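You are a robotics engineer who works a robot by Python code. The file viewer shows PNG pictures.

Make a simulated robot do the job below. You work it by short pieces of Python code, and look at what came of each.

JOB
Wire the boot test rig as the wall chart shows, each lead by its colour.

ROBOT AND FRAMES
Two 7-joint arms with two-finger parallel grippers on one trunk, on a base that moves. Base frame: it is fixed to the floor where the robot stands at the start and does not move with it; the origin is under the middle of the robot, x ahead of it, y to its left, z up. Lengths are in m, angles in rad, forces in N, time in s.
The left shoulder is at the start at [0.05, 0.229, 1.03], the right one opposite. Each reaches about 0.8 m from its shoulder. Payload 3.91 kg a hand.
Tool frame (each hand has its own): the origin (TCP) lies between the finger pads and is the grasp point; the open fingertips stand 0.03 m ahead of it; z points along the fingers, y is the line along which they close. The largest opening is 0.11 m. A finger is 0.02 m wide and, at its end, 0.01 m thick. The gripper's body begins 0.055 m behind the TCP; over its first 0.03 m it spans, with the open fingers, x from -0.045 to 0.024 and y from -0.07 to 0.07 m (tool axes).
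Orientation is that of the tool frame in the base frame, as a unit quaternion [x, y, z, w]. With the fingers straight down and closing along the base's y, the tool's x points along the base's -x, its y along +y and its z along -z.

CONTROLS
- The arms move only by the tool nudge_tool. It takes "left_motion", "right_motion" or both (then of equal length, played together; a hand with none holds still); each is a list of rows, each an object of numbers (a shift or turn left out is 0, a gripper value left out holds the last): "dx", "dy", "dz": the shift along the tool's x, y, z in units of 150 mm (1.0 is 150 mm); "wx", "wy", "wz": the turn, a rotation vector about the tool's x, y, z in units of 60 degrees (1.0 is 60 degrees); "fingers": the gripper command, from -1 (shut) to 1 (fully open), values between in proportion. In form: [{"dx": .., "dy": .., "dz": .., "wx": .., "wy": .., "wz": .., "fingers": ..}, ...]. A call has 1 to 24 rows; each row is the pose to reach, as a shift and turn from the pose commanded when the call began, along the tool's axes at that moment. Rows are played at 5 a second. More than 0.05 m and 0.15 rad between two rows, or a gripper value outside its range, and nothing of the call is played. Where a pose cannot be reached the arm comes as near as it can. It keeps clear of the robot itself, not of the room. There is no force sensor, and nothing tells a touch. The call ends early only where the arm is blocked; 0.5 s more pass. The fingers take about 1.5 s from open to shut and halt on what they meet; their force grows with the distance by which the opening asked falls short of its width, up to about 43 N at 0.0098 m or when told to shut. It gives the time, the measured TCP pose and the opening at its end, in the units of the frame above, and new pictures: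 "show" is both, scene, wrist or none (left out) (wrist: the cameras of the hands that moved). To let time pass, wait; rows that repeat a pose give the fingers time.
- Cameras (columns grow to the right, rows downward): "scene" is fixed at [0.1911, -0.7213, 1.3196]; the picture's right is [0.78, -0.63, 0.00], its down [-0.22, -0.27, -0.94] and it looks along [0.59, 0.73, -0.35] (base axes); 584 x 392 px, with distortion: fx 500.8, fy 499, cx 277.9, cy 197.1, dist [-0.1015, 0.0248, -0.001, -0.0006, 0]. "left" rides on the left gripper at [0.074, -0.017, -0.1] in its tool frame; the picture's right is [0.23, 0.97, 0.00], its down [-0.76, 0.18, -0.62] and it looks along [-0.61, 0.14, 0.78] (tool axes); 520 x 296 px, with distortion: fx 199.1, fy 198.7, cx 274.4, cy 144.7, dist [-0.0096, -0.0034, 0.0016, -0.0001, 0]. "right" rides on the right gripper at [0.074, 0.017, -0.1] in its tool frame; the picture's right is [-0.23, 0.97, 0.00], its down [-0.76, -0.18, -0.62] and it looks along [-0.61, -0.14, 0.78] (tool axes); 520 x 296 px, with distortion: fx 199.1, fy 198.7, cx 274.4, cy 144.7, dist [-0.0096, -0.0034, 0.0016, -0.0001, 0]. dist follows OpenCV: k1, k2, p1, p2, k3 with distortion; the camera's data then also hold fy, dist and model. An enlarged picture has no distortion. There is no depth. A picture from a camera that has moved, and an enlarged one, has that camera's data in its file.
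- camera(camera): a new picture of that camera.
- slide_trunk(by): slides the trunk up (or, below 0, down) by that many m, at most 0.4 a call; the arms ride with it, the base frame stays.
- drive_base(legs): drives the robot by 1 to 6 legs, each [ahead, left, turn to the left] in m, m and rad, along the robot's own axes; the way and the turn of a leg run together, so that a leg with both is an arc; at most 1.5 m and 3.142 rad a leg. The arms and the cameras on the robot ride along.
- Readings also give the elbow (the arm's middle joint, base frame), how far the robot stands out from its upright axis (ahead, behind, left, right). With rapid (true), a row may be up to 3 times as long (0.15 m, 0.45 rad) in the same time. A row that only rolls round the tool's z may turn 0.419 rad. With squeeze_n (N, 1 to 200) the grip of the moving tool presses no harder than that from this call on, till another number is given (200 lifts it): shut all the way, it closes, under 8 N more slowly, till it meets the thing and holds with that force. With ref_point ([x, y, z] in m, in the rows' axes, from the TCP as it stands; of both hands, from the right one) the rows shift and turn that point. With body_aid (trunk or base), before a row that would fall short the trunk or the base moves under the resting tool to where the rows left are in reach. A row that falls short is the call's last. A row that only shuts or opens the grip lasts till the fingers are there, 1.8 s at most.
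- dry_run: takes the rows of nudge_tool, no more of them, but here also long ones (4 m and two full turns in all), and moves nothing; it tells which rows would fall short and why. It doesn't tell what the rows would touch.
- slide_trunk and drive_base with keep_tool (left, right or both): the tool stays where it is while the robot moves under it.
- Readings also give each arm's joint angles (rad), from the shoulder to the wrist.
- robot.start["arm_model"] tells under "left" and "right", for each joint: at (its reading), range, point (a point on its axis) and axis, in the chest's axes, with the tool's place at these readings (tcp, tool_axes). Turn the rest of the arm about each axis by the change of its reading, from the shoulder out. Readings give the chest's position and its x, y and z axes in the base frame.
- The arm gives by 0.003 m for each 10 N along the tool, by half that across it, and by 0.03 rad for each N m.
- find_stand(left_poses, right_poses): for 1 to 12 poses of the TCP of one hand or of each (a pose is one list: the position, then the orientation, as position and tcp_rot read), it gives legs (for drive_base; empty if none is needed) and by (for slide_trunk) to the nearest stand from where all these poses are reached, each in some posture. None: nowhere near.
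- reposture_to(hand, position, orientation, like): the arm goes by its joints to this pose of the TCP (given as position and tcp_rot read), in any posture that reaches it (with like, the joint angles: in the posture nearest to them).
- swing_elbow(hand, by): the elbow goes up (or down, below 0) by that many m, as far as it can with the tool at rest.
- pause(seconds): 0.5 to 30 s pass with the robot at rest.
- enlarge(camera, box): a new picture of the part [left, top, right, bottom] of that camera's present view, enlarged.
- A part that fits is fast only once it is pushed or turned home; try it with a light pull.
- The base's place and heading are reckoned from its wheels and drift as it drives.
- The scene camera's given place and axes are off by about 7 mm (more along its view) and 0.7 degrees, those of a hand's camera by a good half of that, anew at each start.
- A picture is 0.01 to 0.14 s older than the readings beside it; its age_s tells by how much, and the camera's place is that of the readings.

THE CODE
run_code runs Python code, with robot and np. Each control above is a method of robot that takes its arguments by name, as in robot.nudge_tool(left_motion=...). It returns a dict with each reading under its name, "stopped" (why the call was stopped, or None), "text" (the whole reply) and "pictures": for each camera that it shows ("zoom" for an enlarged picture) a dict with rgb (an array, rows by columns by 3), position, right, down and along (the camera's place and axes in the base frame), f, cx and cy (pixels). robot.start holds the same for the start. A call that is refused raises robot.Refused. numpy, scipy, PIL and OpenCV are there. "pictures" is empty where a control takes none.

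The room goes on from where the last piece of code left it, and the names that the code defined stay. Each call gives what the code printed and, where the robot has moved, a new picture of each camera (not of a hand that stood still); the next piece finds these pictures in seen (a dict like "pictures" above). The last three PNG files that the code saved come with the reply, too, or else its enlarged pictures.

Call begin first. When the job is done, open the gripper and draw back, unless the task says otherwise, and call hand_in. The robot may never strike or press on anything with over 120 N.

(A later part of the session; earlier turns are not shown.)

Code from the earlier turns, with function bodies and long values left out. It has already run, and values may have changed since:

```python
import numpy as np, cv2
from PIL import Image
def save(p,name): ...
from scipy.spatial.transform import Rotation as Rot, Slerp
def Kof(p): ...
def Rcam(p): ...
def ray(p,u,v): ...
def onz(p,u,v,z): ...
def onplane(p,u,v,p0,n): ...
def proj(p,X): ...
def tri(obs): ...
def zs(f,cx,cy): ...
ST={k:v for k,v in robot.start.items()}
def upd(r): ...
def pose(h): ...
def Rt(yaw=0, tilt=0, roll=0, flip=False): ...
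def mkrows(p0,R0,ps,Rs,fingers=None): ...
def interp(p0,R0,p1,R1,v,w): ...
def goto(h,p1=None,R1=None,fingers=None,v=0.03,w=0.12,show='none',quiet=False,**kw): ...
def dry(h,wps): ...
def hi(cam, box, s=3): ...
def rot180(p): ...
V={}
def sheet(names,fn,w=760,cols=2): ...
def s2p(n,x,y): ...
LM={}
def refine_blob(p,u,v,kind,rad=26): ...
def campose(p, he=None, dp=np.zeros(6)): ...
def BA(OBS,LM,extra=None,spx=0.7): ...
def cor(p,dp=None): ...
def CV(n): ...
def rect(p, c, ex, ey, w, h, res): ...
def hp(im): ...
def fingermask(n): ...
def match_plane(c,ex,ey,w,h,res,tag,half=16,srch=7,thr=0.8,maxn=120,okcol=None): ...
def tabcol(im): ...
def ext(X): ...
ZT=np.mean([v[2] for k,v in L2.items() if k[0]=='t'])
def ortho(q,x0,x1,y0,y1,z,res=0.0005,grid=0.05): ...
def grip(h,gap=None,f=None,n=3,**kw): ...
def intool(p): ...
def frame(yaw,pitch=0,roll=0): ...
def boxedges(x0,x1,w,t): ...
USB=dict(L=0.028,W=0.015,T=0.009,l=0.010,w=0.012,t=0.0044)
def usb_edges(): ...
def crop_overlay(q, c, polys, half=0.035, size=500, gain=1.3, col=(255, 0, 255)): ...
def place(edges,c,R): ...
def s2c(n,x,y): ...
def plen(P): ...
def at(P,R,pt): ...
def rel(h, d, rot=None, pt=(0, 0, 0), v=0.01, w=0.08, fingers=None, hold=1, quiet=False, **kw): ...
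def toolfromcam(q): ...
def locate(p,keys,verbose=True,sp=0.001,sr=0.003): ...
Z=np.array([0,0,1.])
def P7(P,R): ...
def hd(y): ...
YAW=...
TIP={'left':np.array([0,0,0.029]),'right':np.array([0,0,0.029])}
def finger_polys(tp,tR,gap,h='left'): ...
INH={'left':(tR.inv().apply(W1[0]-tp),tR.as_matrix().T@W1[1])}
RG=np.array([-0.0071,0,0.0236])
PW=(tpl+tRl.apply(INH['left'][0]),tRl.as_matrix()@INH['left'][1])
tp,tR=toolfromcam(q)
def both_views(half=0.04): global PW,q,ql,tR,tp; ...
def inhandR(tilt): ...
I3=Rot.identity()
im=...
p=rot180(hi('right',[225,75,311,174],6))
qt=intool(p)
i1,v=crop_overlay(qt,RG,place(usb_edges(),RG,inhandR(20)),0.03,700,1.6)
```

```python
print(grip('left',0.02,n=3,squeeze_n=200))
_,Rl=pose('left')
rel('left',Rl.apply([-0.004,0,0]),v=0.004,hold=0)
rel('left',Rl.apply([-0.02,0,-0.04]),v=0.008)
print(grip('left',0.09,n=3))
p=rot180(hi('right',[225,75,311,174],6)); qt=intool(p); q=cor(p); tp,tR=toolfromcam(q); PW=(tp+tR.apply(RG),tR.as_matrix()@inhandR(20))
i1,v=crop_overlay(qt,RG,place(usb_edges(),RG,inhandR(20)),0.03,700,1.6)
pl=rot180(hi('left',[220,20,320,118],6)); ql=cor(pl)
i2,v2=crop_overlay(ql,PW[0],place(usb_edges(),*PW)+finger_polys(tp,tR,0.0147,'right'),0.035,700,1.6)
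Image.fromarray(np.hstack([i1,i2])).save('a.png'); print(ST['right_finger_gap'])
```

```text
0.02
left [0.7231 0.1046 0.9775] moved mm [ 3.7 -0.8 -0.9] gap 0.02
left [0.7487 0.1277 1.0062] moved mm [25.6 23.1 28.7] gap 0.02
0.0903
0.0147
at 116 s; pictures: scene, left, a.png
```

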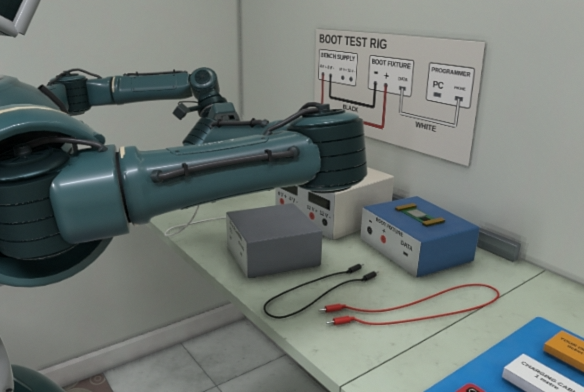

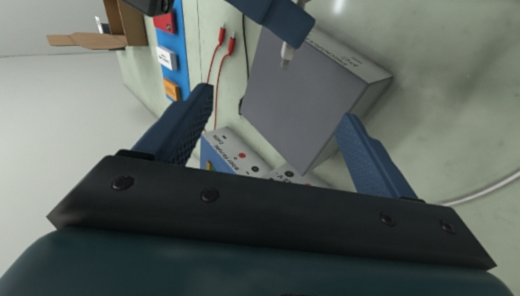

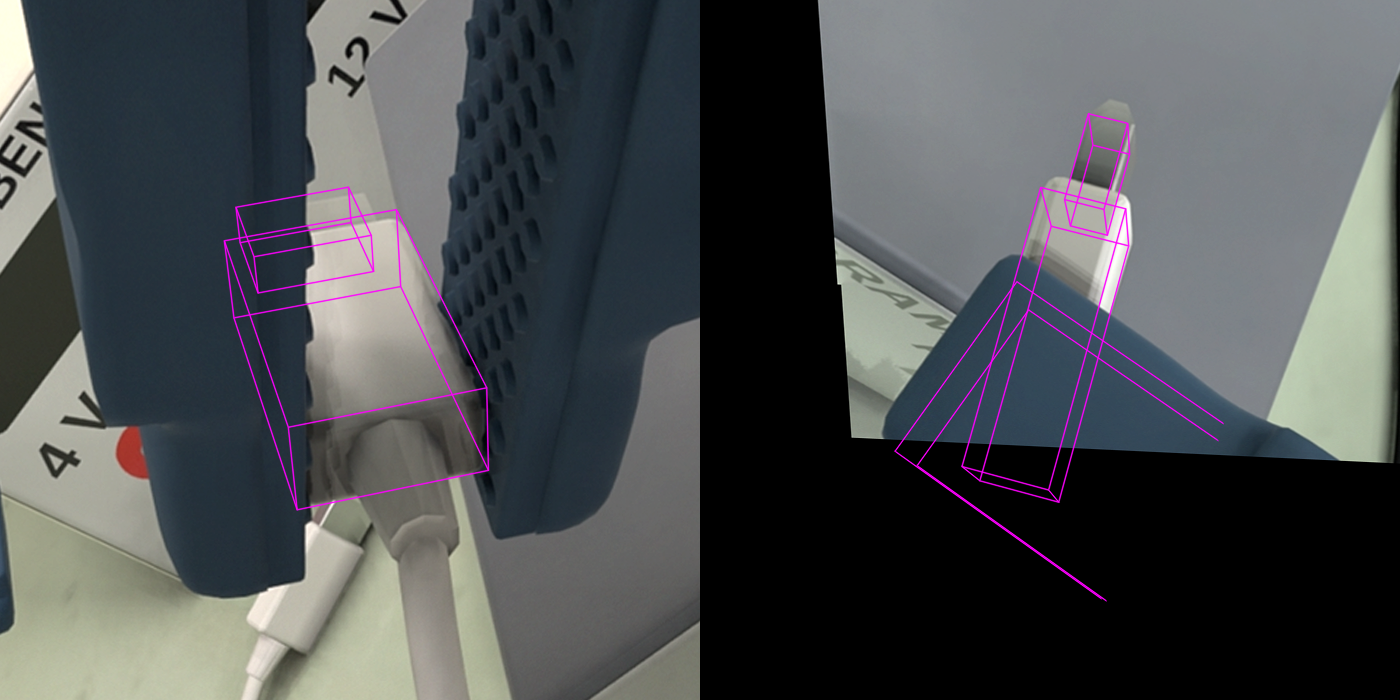

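```python
USB.update(l=0.010,w=0.012,t=0.0045)
goto('left',[0.72,0.28,1.02],Rt(-40,25),fingers=0.05/0.11*2-1)
INH['right']=(RG+np.array([0.0004,0,0.0]),inhandR(20))
def tipt(h='right',L=0.024): c,R=INH[h]; return c+R[:,0]*L
a=hd(YAW['p']); R=Rt(YAW['p'],20)
goto('right',at(LM['phone']-a*0.03+Z*0.08,R,tipt()),R,v=0.015,w=0.08)
goto('right',at(LM['phone']-a*0.025,R,tipt()),R,v=0.012)
Rv=Rt(YAW['p']-58,45); Pv=LM['phone']-hd(YAW['p']-58)*0.14+Z*0.045
dry('left',[(Pv+Z*0.05,Rv),(Pv,Rv)])
```

```text
left [0.717  0.2809 1.0197] err mm [-3.   0.9 -0.3] deg 0.32 gap 0.0504 q [ 1.68  1.19 -1.54  1.89  1.65 -1.25  0.01]
right [0.6274 0.0408 0.94  ] err mm [-0.1689  1.4246 -0.6673] deg 0.41 gap 0.0147 q [ 1.85  0.04 -1.89  1.83  1.47 -1.38  2.13]
right [0.632  0.0379 0.8615] err mm [-0.2949  0.1573  0.8327] deg 0.22 gap 0.0147 q [ 1.72  0.   -2.02  1.77  1.31 -1.28  2.17]
every row is in reach
at 123 s; pictures: scene, right, left
```

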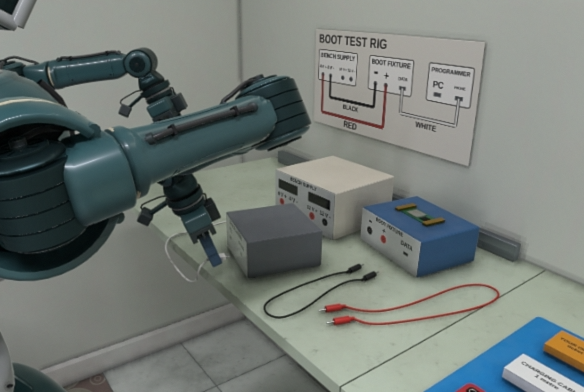

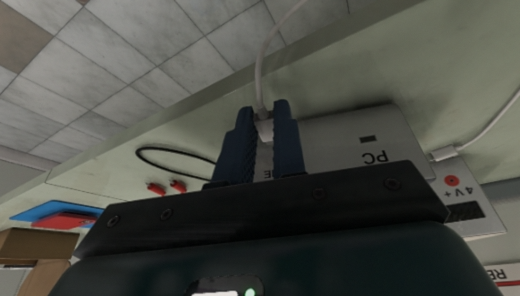

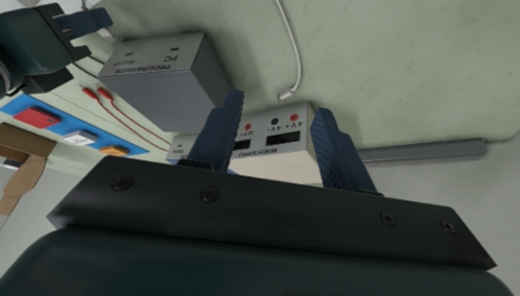

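```python
goto('left',Pv+Z*0.06-hd(YAW['p']-58)*0.02,Rv,v=0.02)
goto('left',Pv+Z*0.015,Rv,v=0.015)
def zoom_at(cam,X,s=6,span=None):
    # one or more tiles around where X shows
    full=robot.camera(camera=cam)['pictures'][cam]
    if cam!='scene':
        full['cam']=cam; full['tp'],full['tR']=pose(cam); full=cor(full)
    u,v=proj(full,X); W,H=(584,392) if cam=='scene' else (520,296)
    w,h=span if span else ((W/s,H/s) if cam=='scene' else (W/s,2*H/s-4))
    l=np.clip(u-w/2,0,W-w); t=np.clip(v-h/2,0,H-h)
    p=hi(cam,[l,t,l+w-0.1,t+h-0.1],s)
    return p if cam=='scene' else rot180(p)
def slot_poly(c,yaw,w=0.0132,t=0.0056):
    e=hd(yaw+90); return [np.array([c+e*i*w/2+Z*j*t/2 for i,j in[(1,1),(-1,1),(-1,-1),(1,-1),(1,1)]])]
def views(key,yaw,edges,sock,half=0.03,size=700,other='left',h='right',scene=False,draw=True,back=0.012):
    global q,ql,tp,tR,PW,VV,qs
    X=LM[key]-hd(yaw)*back
    q=cor(zoom_at(h,X)); tp,tR=toolfromcam(q); PW=(tp+tR.apply(INH[h][0]),tR.as_matrix()@INH[h][1])
    F=frame(yaw); print('tip - socket (ahead,left,up) mm',F.T@(tp+tR.apply(tipt(h,TIPL))-LM[key])*1e3,'ypr',Rot.from_matrix(F.T@PW[1]).as_euler('ZYX',degrees=True))
    pol=(place(edges,*PW)+sock) if draw else []
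    VV=[];ims=[]; qq=[q]
    if other: ql=cor(zoom_at(other,X)); qq.append(ql)
    if scene: qs=zoom_at('scene',X); qq.append(qs)
    for c in qq:
        im,v=crop_overlay(c,X,pol,half,size,1.5); ims.append(im); VV.append(v)
    return np.hstack(ims)
TIPL=0.024
Image.fromarray(views('phone',YAW['p'],usb_edges(),slot_poly(LM['phone'],YAW['p']),0.04,700,back=0.022)).save('a.png')
qs=zoom_at('scene',LM['phone']-a*0.02); save(qs,'b.png')
```

```text
left [0.6578 0.1724 0.9457] err mm [ 1.4433 -0.5868 -0.0821] deg 0.11 gap 0.0504 q [ 1.38  1.2  -1.54  2.03  1.93 -0.81 -0.74]
left [0.6605 0.1548 0.9035] err mm [-0.3357  1.3052  2.7179] deg 0.18 gap 0.0504 q [ 1.29  1.12 -1.58  1.99  1.84 -0.71 -0.72]
tip - socket (ahead,left,up) mm [-24.1741  -0.9661   0.035 ] ypr [ 0.0361  0.162  -0.1489]
at 127 s; pictures: scene, left, a.png, b.png
```

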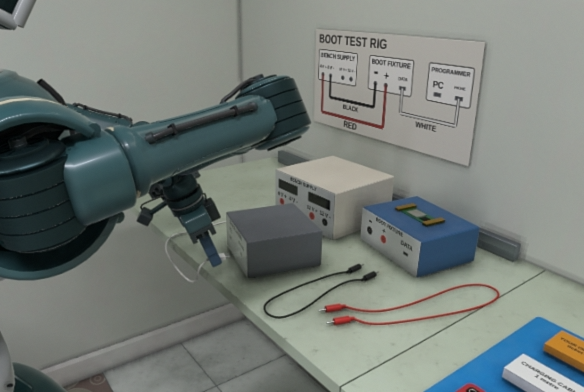

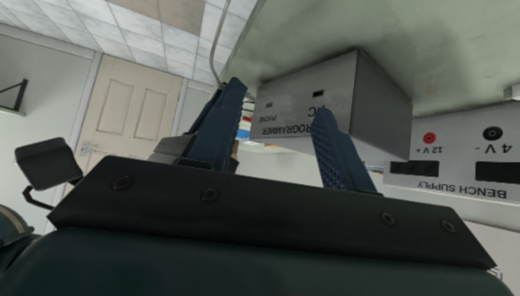

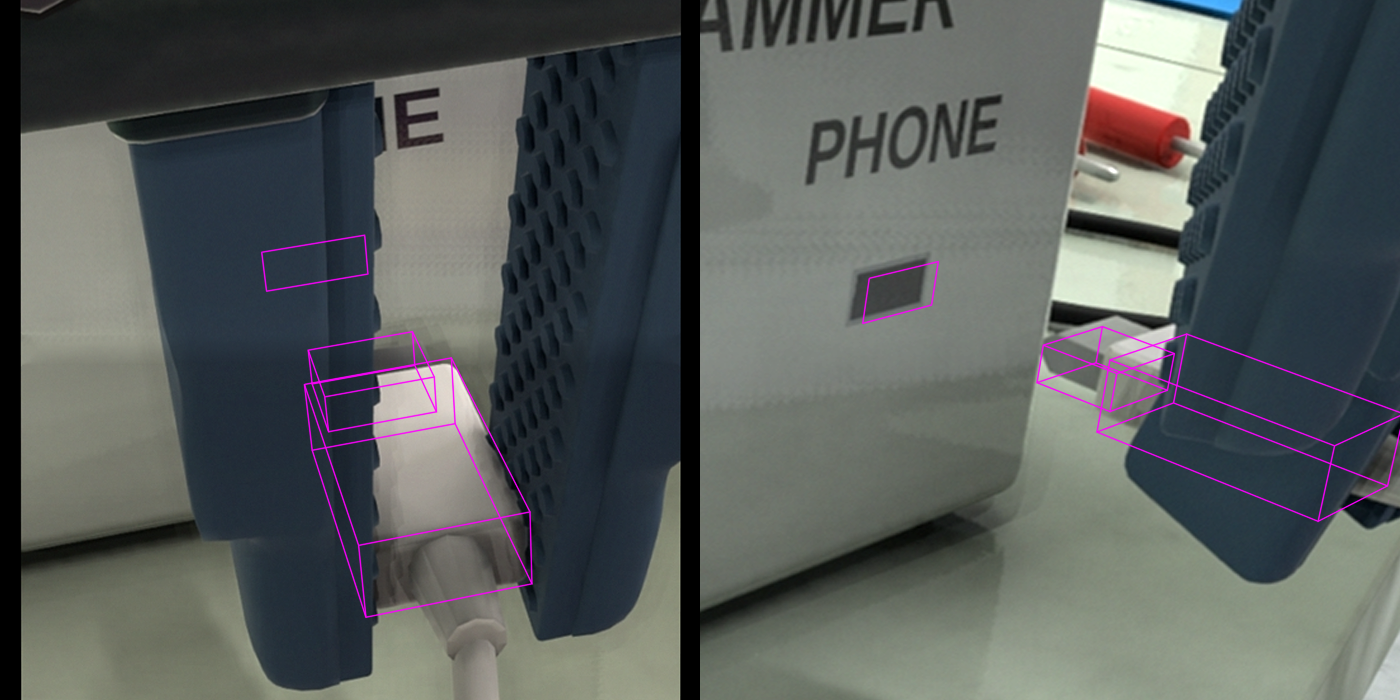

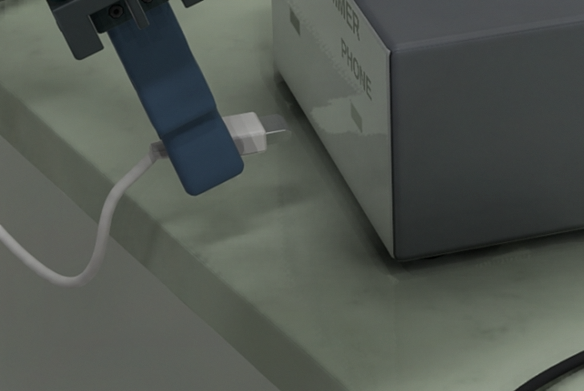

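```python
rel('right',a*0.020,v=0.005)
im=views('phone',YAW['p'],usb_edges(),slot_poly(LM['phone'],YAW['p']),0.02,600,back=0.006)
im2=np.hstack([np.clip(v['rgb']*1.7,0,255).astype(np.uint8) for v in VV])
Image.fromarray(np.vstack([im,im2])).save('a.png')
qs=zoom_at('scene',LM['phone']-a*0.02); im,vs=crop_overlay(qs,onplane(qs,350,119,LM['phone'],a) if False else qs['position']+ray(qs,340,120)[1]*0.95,[],0.025,700,1.8); Image.fromarray(im).save('b.png')
```

```text
right [0.65   0.031  0.8623] moved mm [18.2 -7.   0.6] gap 0.0147
tip - socket (ahead,left,up) mm [-5.9271 -1.1726  1.4521] ypr [ 0.047   0.2677 -0.1028]
at 129 s; pictures: scene, right, a.png, b.png
```

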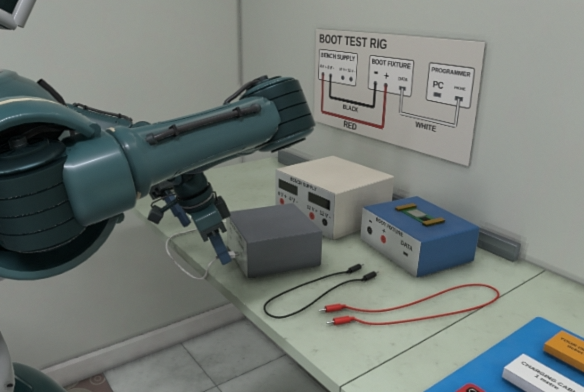

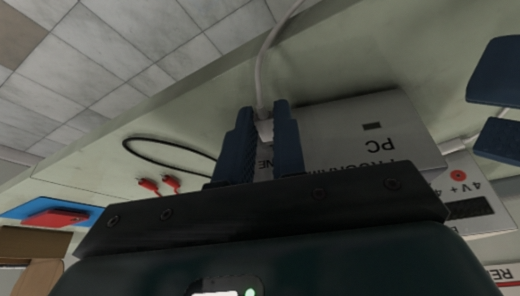

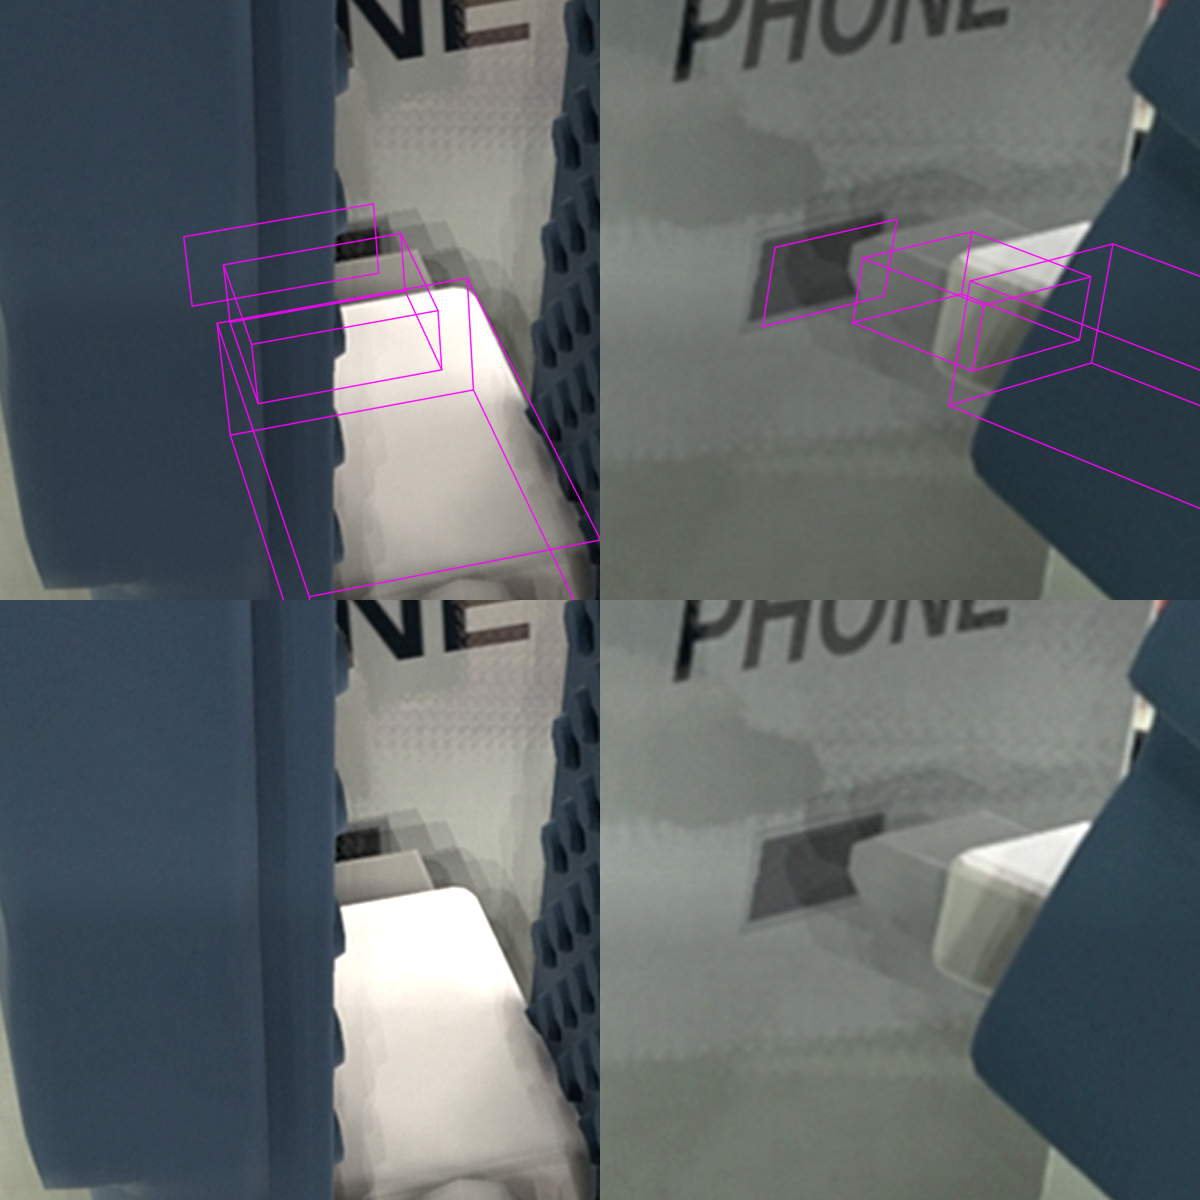

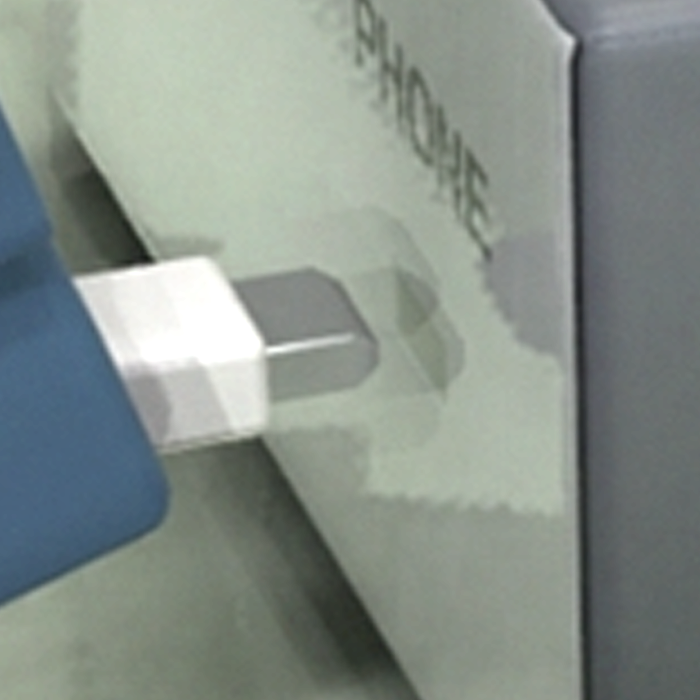

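```python
def reloff(X0,obs,yaw):
    o2=[]
    for v,ps,pp in obs:
        o,w=ray(v,*ps); d=X0-o; v2=dict(v); v2['position']=o+(d-w*np.dot(d,w)); o2.append((v2,*pp))
    X,res=tri(o2); D=frame(yaw).T@(X-X0); print('offset ahead,left,up mm',np.round(D*1e3,2),'res',np.round(res*1e3,2)); return D
e=hd(YAW['p']+90)
TR=LM['phone']-e*0.0066+Z*0.0028; TL=LM['phone']+e*0.0066+Z*0.0028
reloff(TR,[(VV[0],(380,228),(420,250)),(VV[1],(284,213),(385,212)),(vs,(447,340),(352,337))],YAW['p'])
reloff(TR,[(VV[0],(380,228),(420,250)),(VV[1],(284,213),(385,212))],YAW['p'])
reloff(TL,[(VV[1],(163,240),(266,240)),(vs,(397,266),(312,268))],YAW['p'])
# widths
for nm,uv1,uv2 in[('slot',(163,240),(284,213)),('tongue',(266,240),(385,212))]:
    p0=LM['phone']-a*(0 if nm=='slot' else 0.007); print(nm,frame(YAW['p']).T@(onplane(VV[1],*uv1,p0,a)-onplane(VV[1],*uv2,p0,a))*1e3)
```

```text
offset ahead,left,up mm [-7.57 -1.11  2.25] res [0.15 0.1  0.24]
offset ahead,left,up mm [-7.44 -1.12  2.31] res [0.03 0.03]
offset ahead,left,up mm [-7.1  -1.74  1.92] res [0.12 0.12]
slot [ 0.     12.9955  0.0428]
tongue [ 0.     13.0357 -0.0003]
at 129 s; pictures: none, as the robot has not moved
```

```python
rel('right',a*0.003+e*0.0014-Z*0.0025,v=0.003)
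def raw_views(key,yaw,half=0.015,size=600,back=0.004,gain=1.8,scene=None,other='left'):
    global vs
    views(key,yaw,[],[],half,size,back=back,draw=False,other=other)
    if scene is not None:
        qs=zoom_at('scene',scene); vs=crop_overlay(qs,scene,[],half,size)[1]; VV.append(vs)
    ims=[]
    for v in VV:
        im=v['rgb'].astype(float); g=min(2.5,215/np.percentile(im,92)); ims.append(np.clip(im*g,0,255).astype(np.uint8))
    return np.hstack(ims)
SCP=vs['position']+ray(vs,390,335)[1]*0.95
Image.fromarray(raw_views('phone',YAW['p'],size=520,scene=SCP)).save('a.png')
```

```text
right [0.6536 0.0301 0.8594] moved mm [ 3.6 -0.9 -2.9] gap 0.0147
tip - socket (ahead,left,up) mm [-2.8725 -0.228  -0.2665] ypr [ 0.0499  0.1497 -0.0696]
at 130 s; pictures: scene, a.png
```

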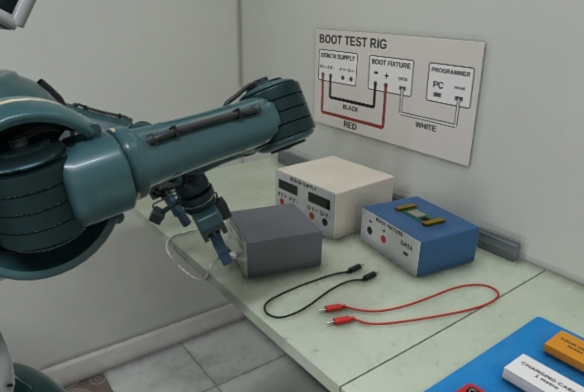

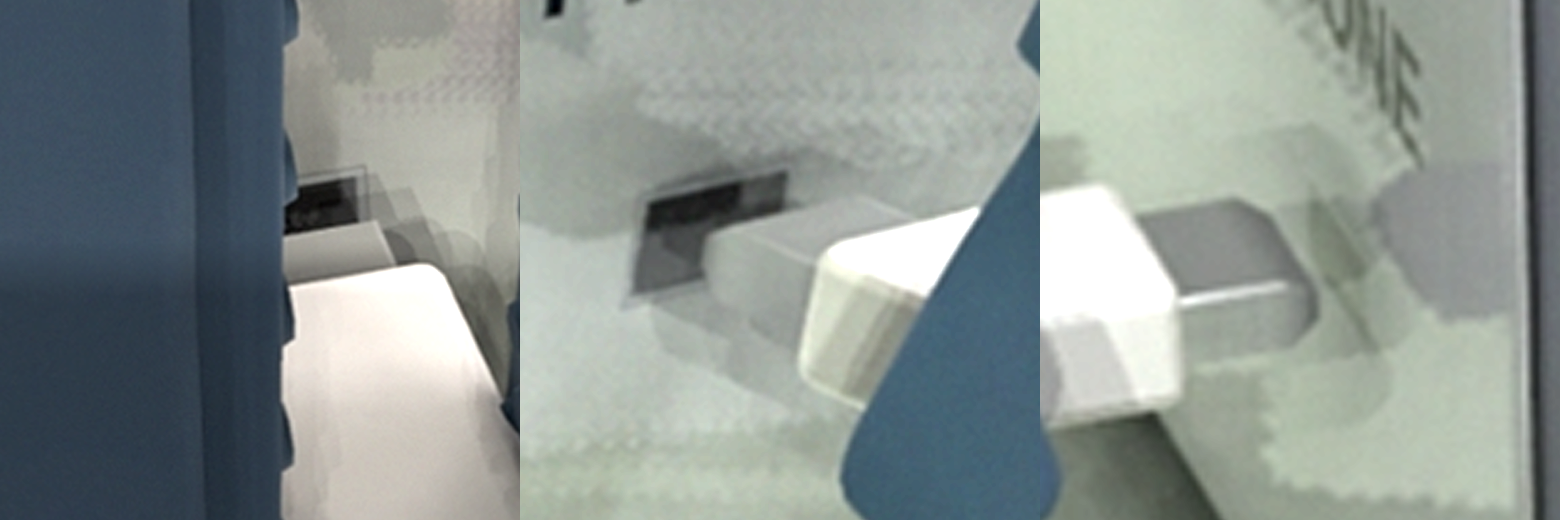

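```python
reloff(TR,[(VV[0],(356,177),(377,220)),(VV[1],(787-520,171),(857-520,195))],YAW['p'])
reloff(TL,[(VV[1],(646-520,202),(722-520,228)),(vs,(1312-1040,192),(1235-1040,198))],YAW['p'])
```

```text
offset ahead,left,up mm [-5.29  0.03  0.17] res [0.05 0.05]
offset ahead,left,up mm [-5.16 -0.28  0.32] res [0.26 0.26]
at 130 s; pictures: none, as the robot has not moved
```

```python
rel('right',a*0.002+e*0.00015-Z*0.0006,v=0.002)
rel('right',a*0.006,v=0.0015)
Image.fromarray(raw_views('phone',YAW['p'],size=520,scene=SCP)).save('a.png')
```

```text
right [0.6564 0.0306 0.8582] moved mm [ 2.8  0.5 -1.2] gap 0.0147
right [0.6585 0.0296 0.8584] moved mm [ 2.1 -1.   0.2] gap 0.0147
tip - socket (ahead,left,up) mm [ 3.1863  0.4166 -1.6394] ypr [ 0.0682  0.1399 -0.0727]
at 132 s; pictures: scene, right, a.png
```

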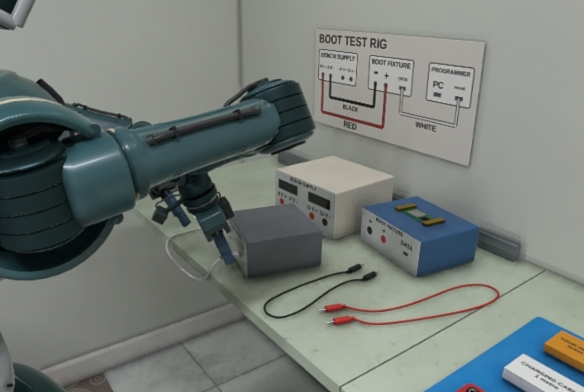

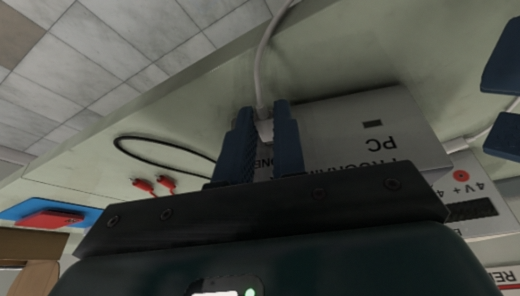

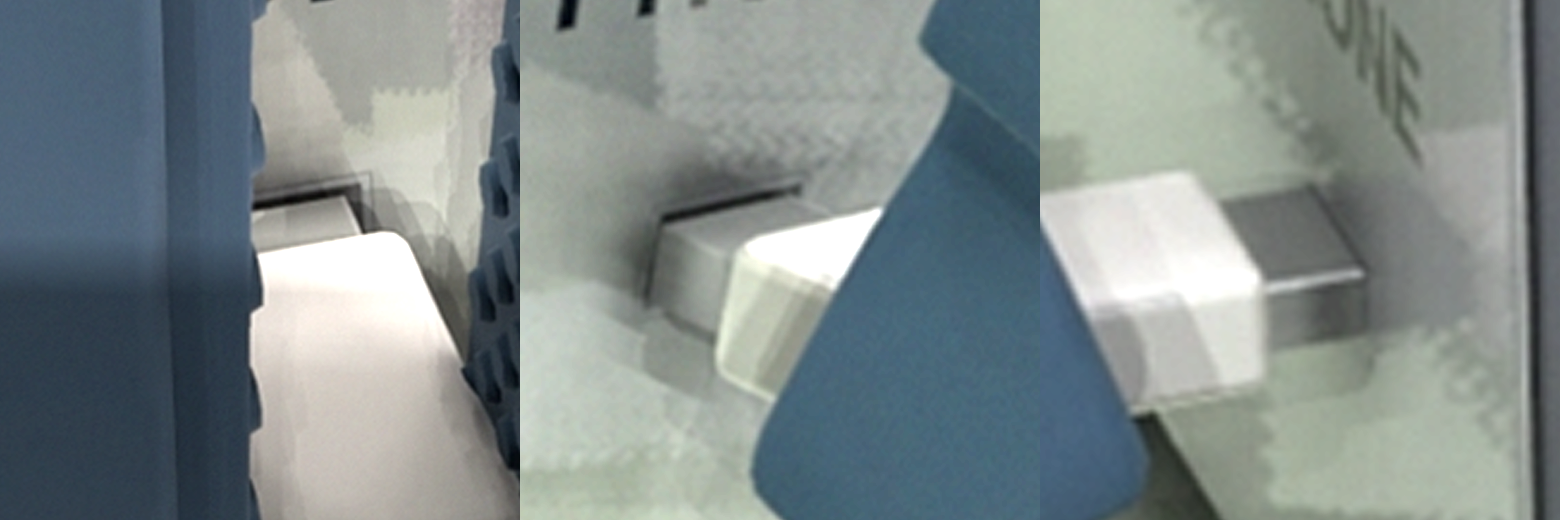

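```python
rel('right',a*0.006+Z*0.0001,v=0.0015)
Image.fromarray(raw_views('phone',YAW['p'],size=520,scene=SCP)).save('a.png')
```

```text
right [0.6619 0.0289 0.8591] moved mm [ 3.4 -0.7  0.7] gap 0.0147
tip - socket (ahead,left,up) mm [ 5.043   1.5563 -1.9656] ypr [ 0.2781  0.3654 -0.2198]
at 133 s; pictures: scene, a.png
```

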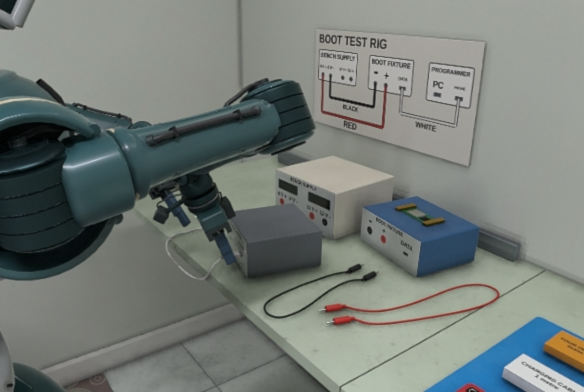

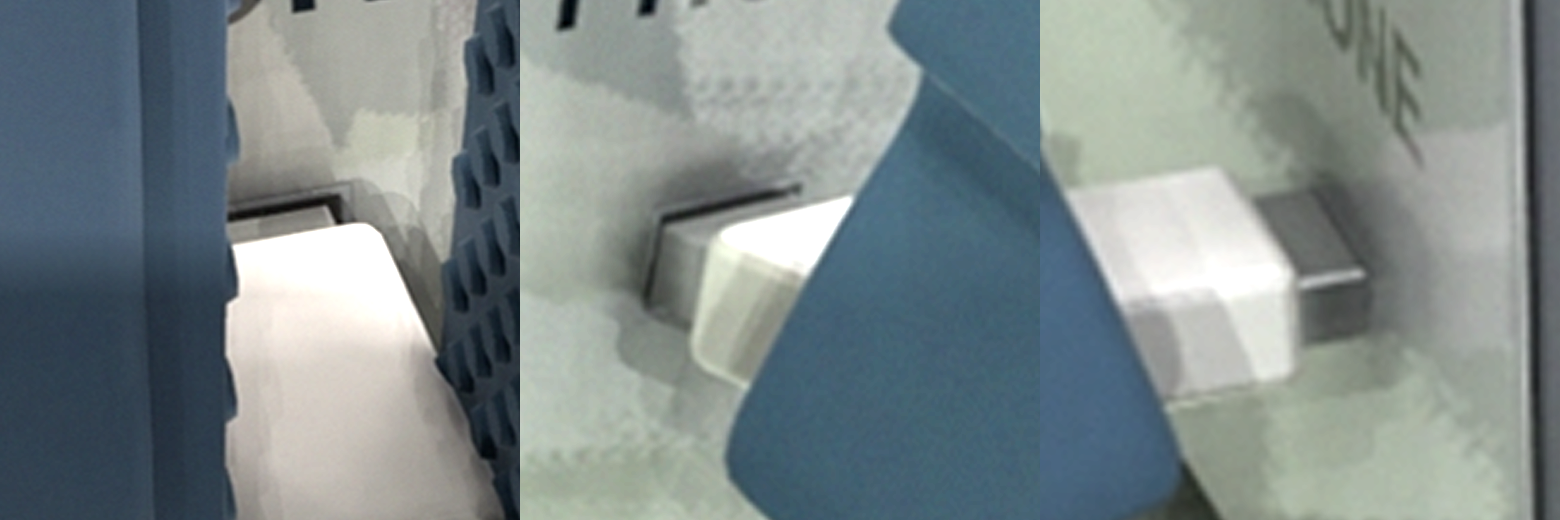

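```python
rel('right',a*0.003+Z*0.0002,v=0.001,hold=2)
Image.fromarray(raw_views('phone',YAW['p'],size=520,scene=SCP)).save('a.png')
```

```text
right [0.6651 0.0286 0.8596] moved mm [ 3.2 -0.3  0.5] gap 0.0147
tip - socket (ahead,left,up) mm [ 9.6079  0.6961 -0.7404] ypr [ 0.2332  0.3364 -0.3472]
at 134 s; pictures: scene, right, a.png
```

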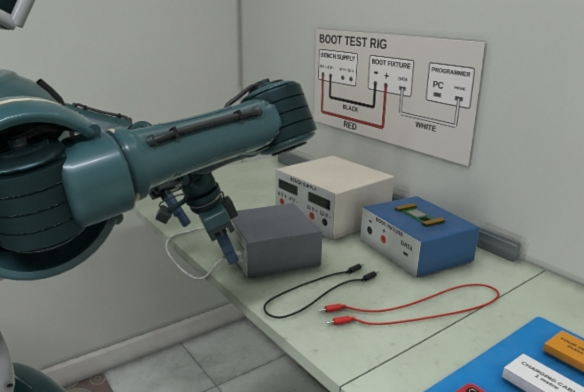

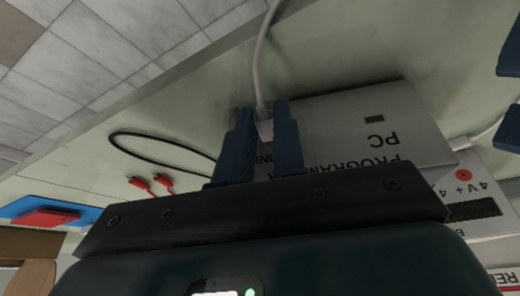

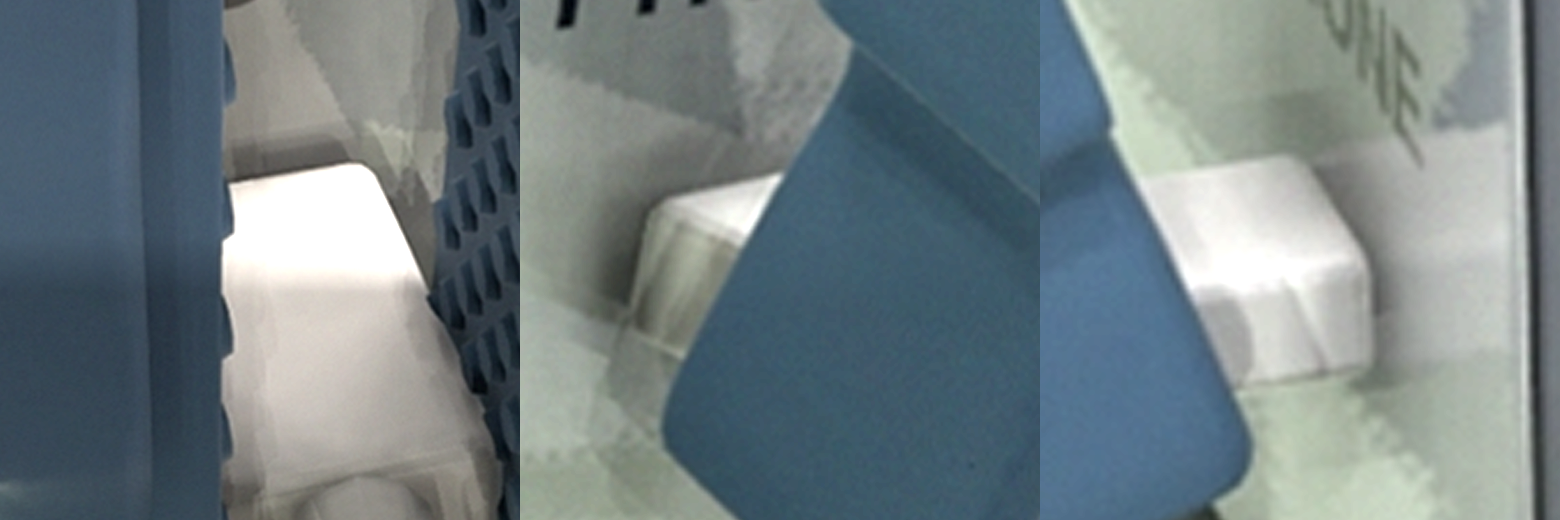

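```python
rel('right',a*0.001,v=0.001,hold=2)
i0=raw_views('phone',YAW['p'],size=450,half=0.02,back=0.01,scene=SCP)
rel('right',-a*0.0035,v=0.0015,hold=1)
print(grip('right',0.021,n=3))
i1=raw_views('phone',YAW['p'],size=450,half=0.02,back=0.01,scene=SCP)
print(grip('right',f=-1,n=3,squeeze_n=2))
rel('right',-a*0.005,v=0.001,hold=2)
i2=raw_views('phone',YAW['p'],size=450,half=0.02,back=0.01,scene=SCP)
Image.fromarray(np.vstack([i0,i1,i2])).save('a.png')
```

```text
right [0.6653 0.0285 0.8598] moved mm [ 0.2 -0.1  0.2] gap 0.0147
tip - socket (ahead,left,up) mm [ 8.8416  0.4531 -1.9222] ypr [ 0.2451  0.6634 -0.3947]
right [0.6652 0.0286 0.8595] moved mm [-0.1  0.1 -0.3] gap 0.0147
0.0204
tip - socket (ahead,left,up) mm [11.3812  0.7517 -1.1313] ypr [ 0.2689  0.1203 -0.2778]
0.0157
right [0.665  0.0278 0.8591] moved mm [-2.5  0.1 -0.6] gap 0.0159
tip - socket (ahead,left,up) mm [ 7.7986  0.6019 -2.5511] ypr [ 0.1482 -0.0401  0.0481]
at 140 s; pictures: scene, a.png
```

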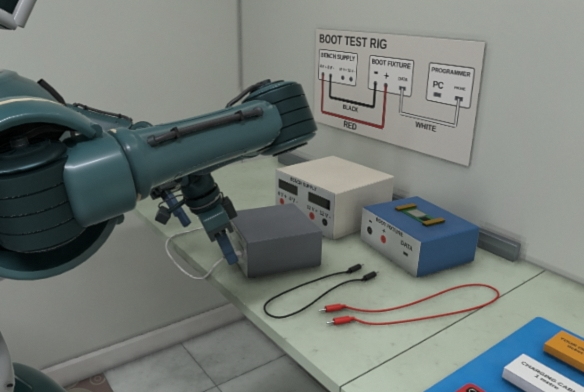

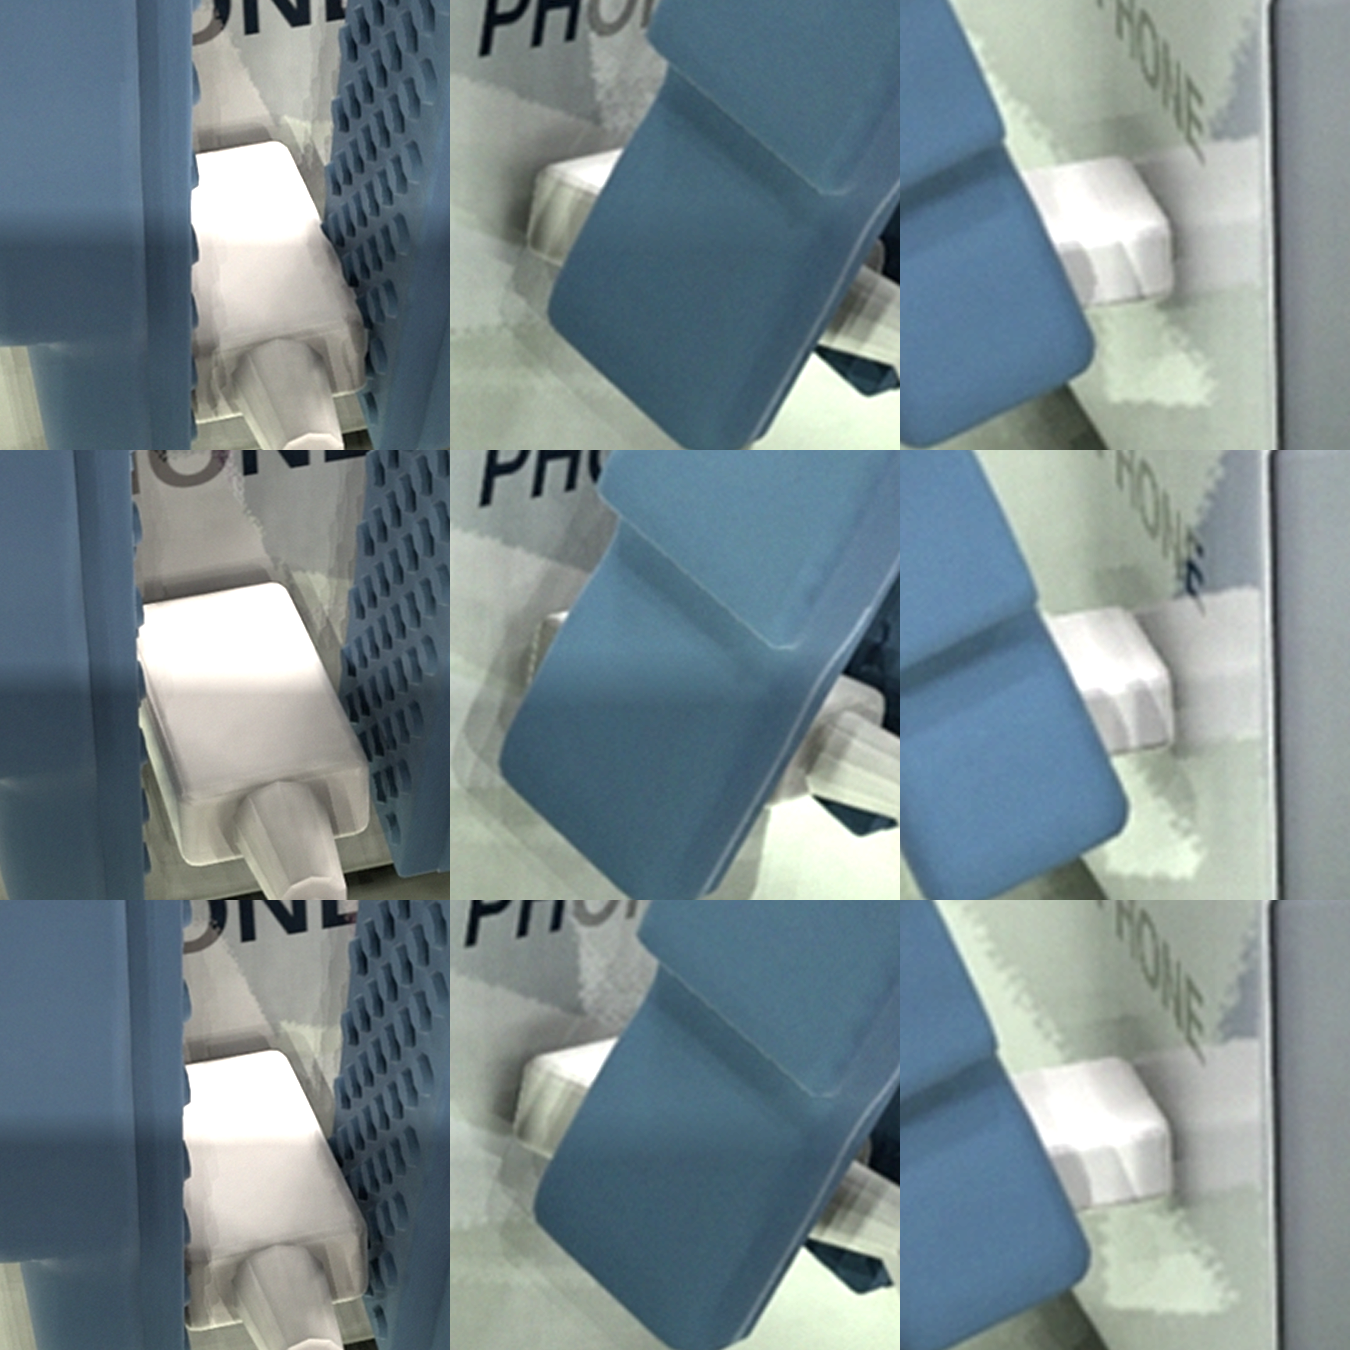

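```python
print(grip('right',0.032,n=3,squeeze_n=200))
rel('right',Z*0.06-a*0.015,v=0.01)
goto('left',[0.68,0.22,0.98],Rt(-60,30),v=0.02)
goto('right',[0.70,-0.18,1.0],Rt(-5,20),v=0.02)
goto('left',[0.80,0.20,0.97],Rt(-30,10),v=0.02,fingers=0.8)
V['La']=rot180(hi('left',[100,0,440,195],3)); save(V['La'],'a.png')
```

```text
0.0318
right [0.6471 0.0346 0.9193] moved mm [-16.1   6.4  60.3] gap 0.0318
left [0.6818 0.2212 0.9775] err mm [ 1.8  1.2 -2.5] deg 0.38 gap 0.0504 q [ 1.53  1.19 -1.54  2.01  1.69 -1.06 -0.27]
right [ 0.7017 -0.1802  0.9979] err mm [ 1.7 -0.2 -2.1] deg 0.41 gap 0.0318 q [ 2.01  0.79 -1.99  2.02  1.46 -1.25  1.33]
left [0.7984 0.2001 0.9687] err mm [-1.6  0.1 -1.3] deg 0.53 gap 0.0985 q [ 1.66  0.67 -1.66  1.42  1.61 -1.39  0.23]
at 149 s; pictures: scene, right, left, a.png
```

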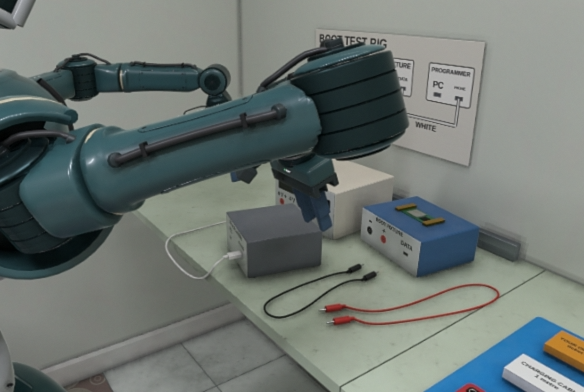

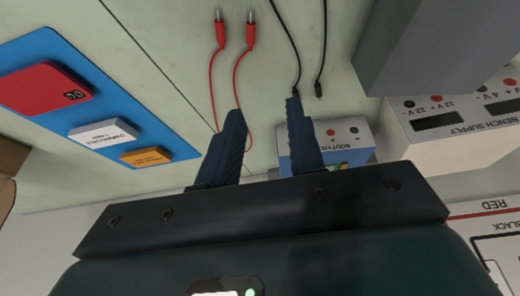

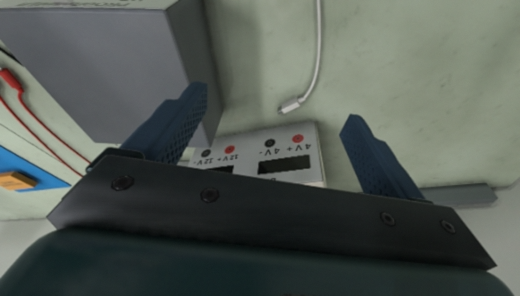

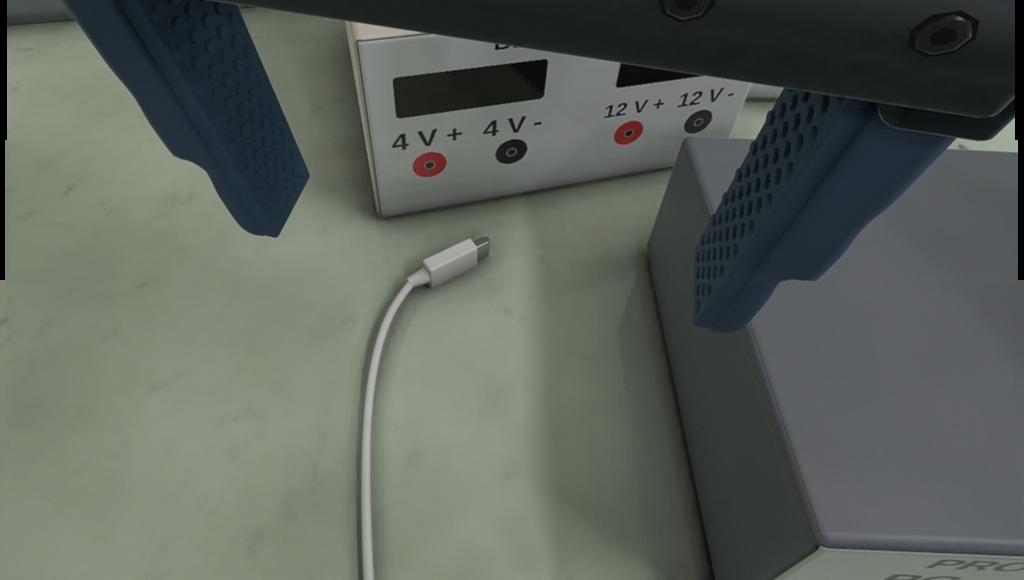

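```python
q=locate(V['La'],['s4p','s4m','s12p','s12m'])
cs=np.array([onz(q,*uv,ZT+0.016) for uv in [(469,238),(477,246),(422,260),(429,270)]]); c=cs.mean(0); ax=cs[:2].mean(0)-cs[2:].mean(0)
yaw=np.degrees(np.arctan2(ax[1],ax[0])); print(c,yaw,np.linalg.norm(ax)); c[2]=ZT+0.008
W2=(c,frame(yaw,0,90))
for uv in [(408,283),(378,340),(367,420),(366,570)]: print(onz(q,*uv,ZT+0.003))
Image.fromarray(crop_overlay(q,W2[0],place(usb_edges(),*W2),0.04,600)[0]).save('a.png')
```

```text
locate ['s4p', 's4m', 's12p', 's12m'] [-0.6 -0.2 -1.1  0.5  2.  -0. ] [ 0.2  0.2  0.2  0.1 -0.1  0.1 -0.2 -0. ]
[0.896  0.1855 0.8168] -74.13383128630423 0.027548203138484308
[0.8932 0.2081 0.8038]
[0.8661 0.2274 0.8038]
[0.8309 0.2375 0.8038]
[0.779  0.2451 0.8038]
at 149 s; pictures: a.png
```

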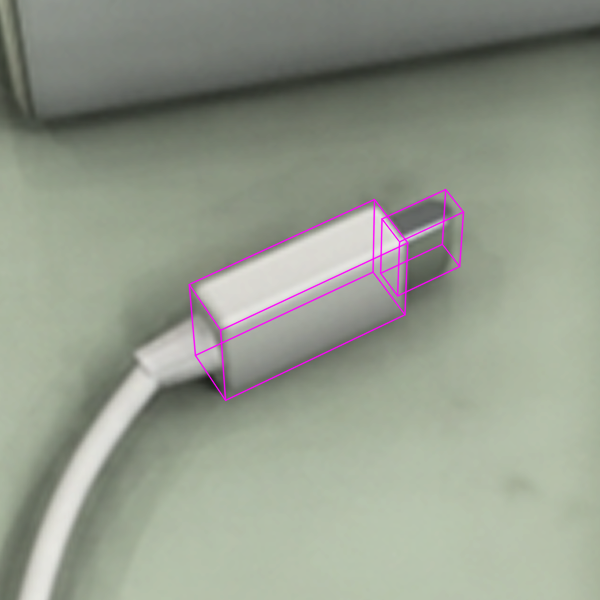

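```python
R=Rt(-25,5); tgt=np.array([0.862,0.229,ZT+0.0008])
goto('left',at(tgt+Z*0.14-hd(-25)*0.02,R,TIP['left']),R,fingers=0.028/0.11*2-1)
goto('left',at(tgt+Z*0.02,R,TIP['left']),R,v=0.015)
p=rot180(hi('left',[190,50,363,160],4)); q=locate(p,['s4m','s12p']); tp,tR=toolfromcam(q); print(tp+tR.apply(TIP['left']),pose('left')[0]+tR.apply(TIP['left']),tgt)
Image.fromarray(crop_overlay(q,tgt,finger_polys(tgt-tR.apply(TIP['left']),tR,0.028),0.05,700)[0]).save('a.png')
```

```text
left [0.842  0.2387 0.9697] err mm [ 0.4169  0.1795 -0.7402] deg 0.34 gap 0.0448 q [ 1.65  0.56 -1.65  1.08  1.64 -1.48  0.08]
left [0.8617 0.2289 0.8516] err mm [ 1.9907 -1.1682  1.1598] deg 0.12 gap 0.0282 q [ 1.44  0.42 -1.69  0.85  1.6  -1.28 -0.01]
s4m outside
s12p outside
[0.8645 0.2258 0.8216] [0.864  0.2279 0.8227] [0.862  0.229  0.8016]
at 152 s; pictures: scene, left, a.png
```

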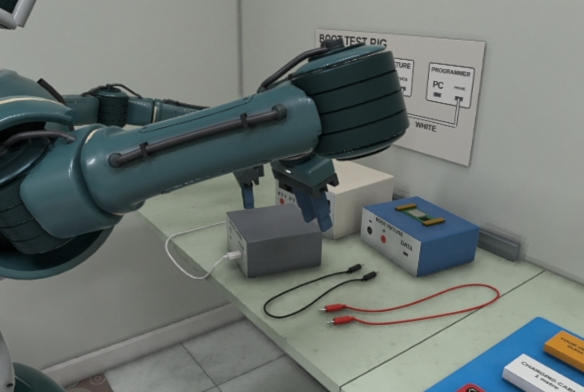

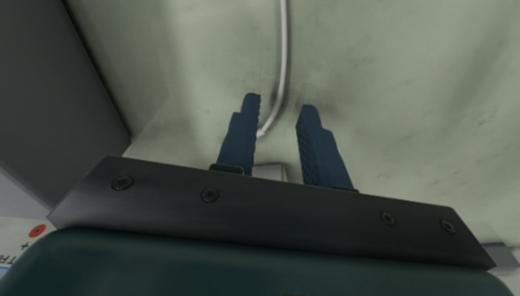

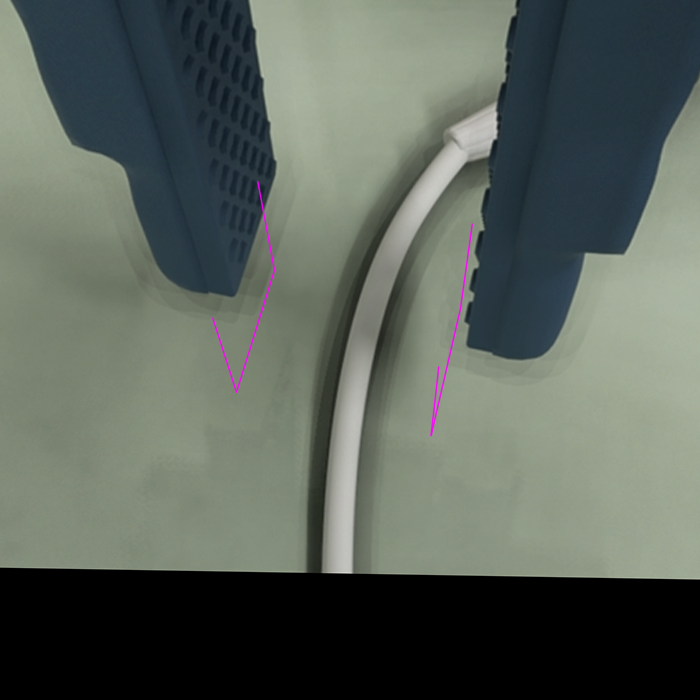

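```python
rel('left',[-0.0015,0.001,-0.0200],v=0.004)
print(grip('left',0.008,n=2)); print(grip('left',0.002,n=3))
rel('left',[0,0.005,0.006],v=0.003)
p=rot180(hi('left',[235,60,321,159],6)); i1=crop_overlay(intool(p),[0,0,0.028],[],0.03,500)[0]
Image.fromarray(i1).save('a.png')
```

```text
left [0.8609 0.2306 0.8321] moved mm [ -0.8   1.7 -19.5] gap 0.0282
0.0082
0.002
left [0.8599 0.2344 0.8388] moved mm [-0.9  3.9  6.7] gap 0.002
at 157 s; pictures: scene, left, a.png
```

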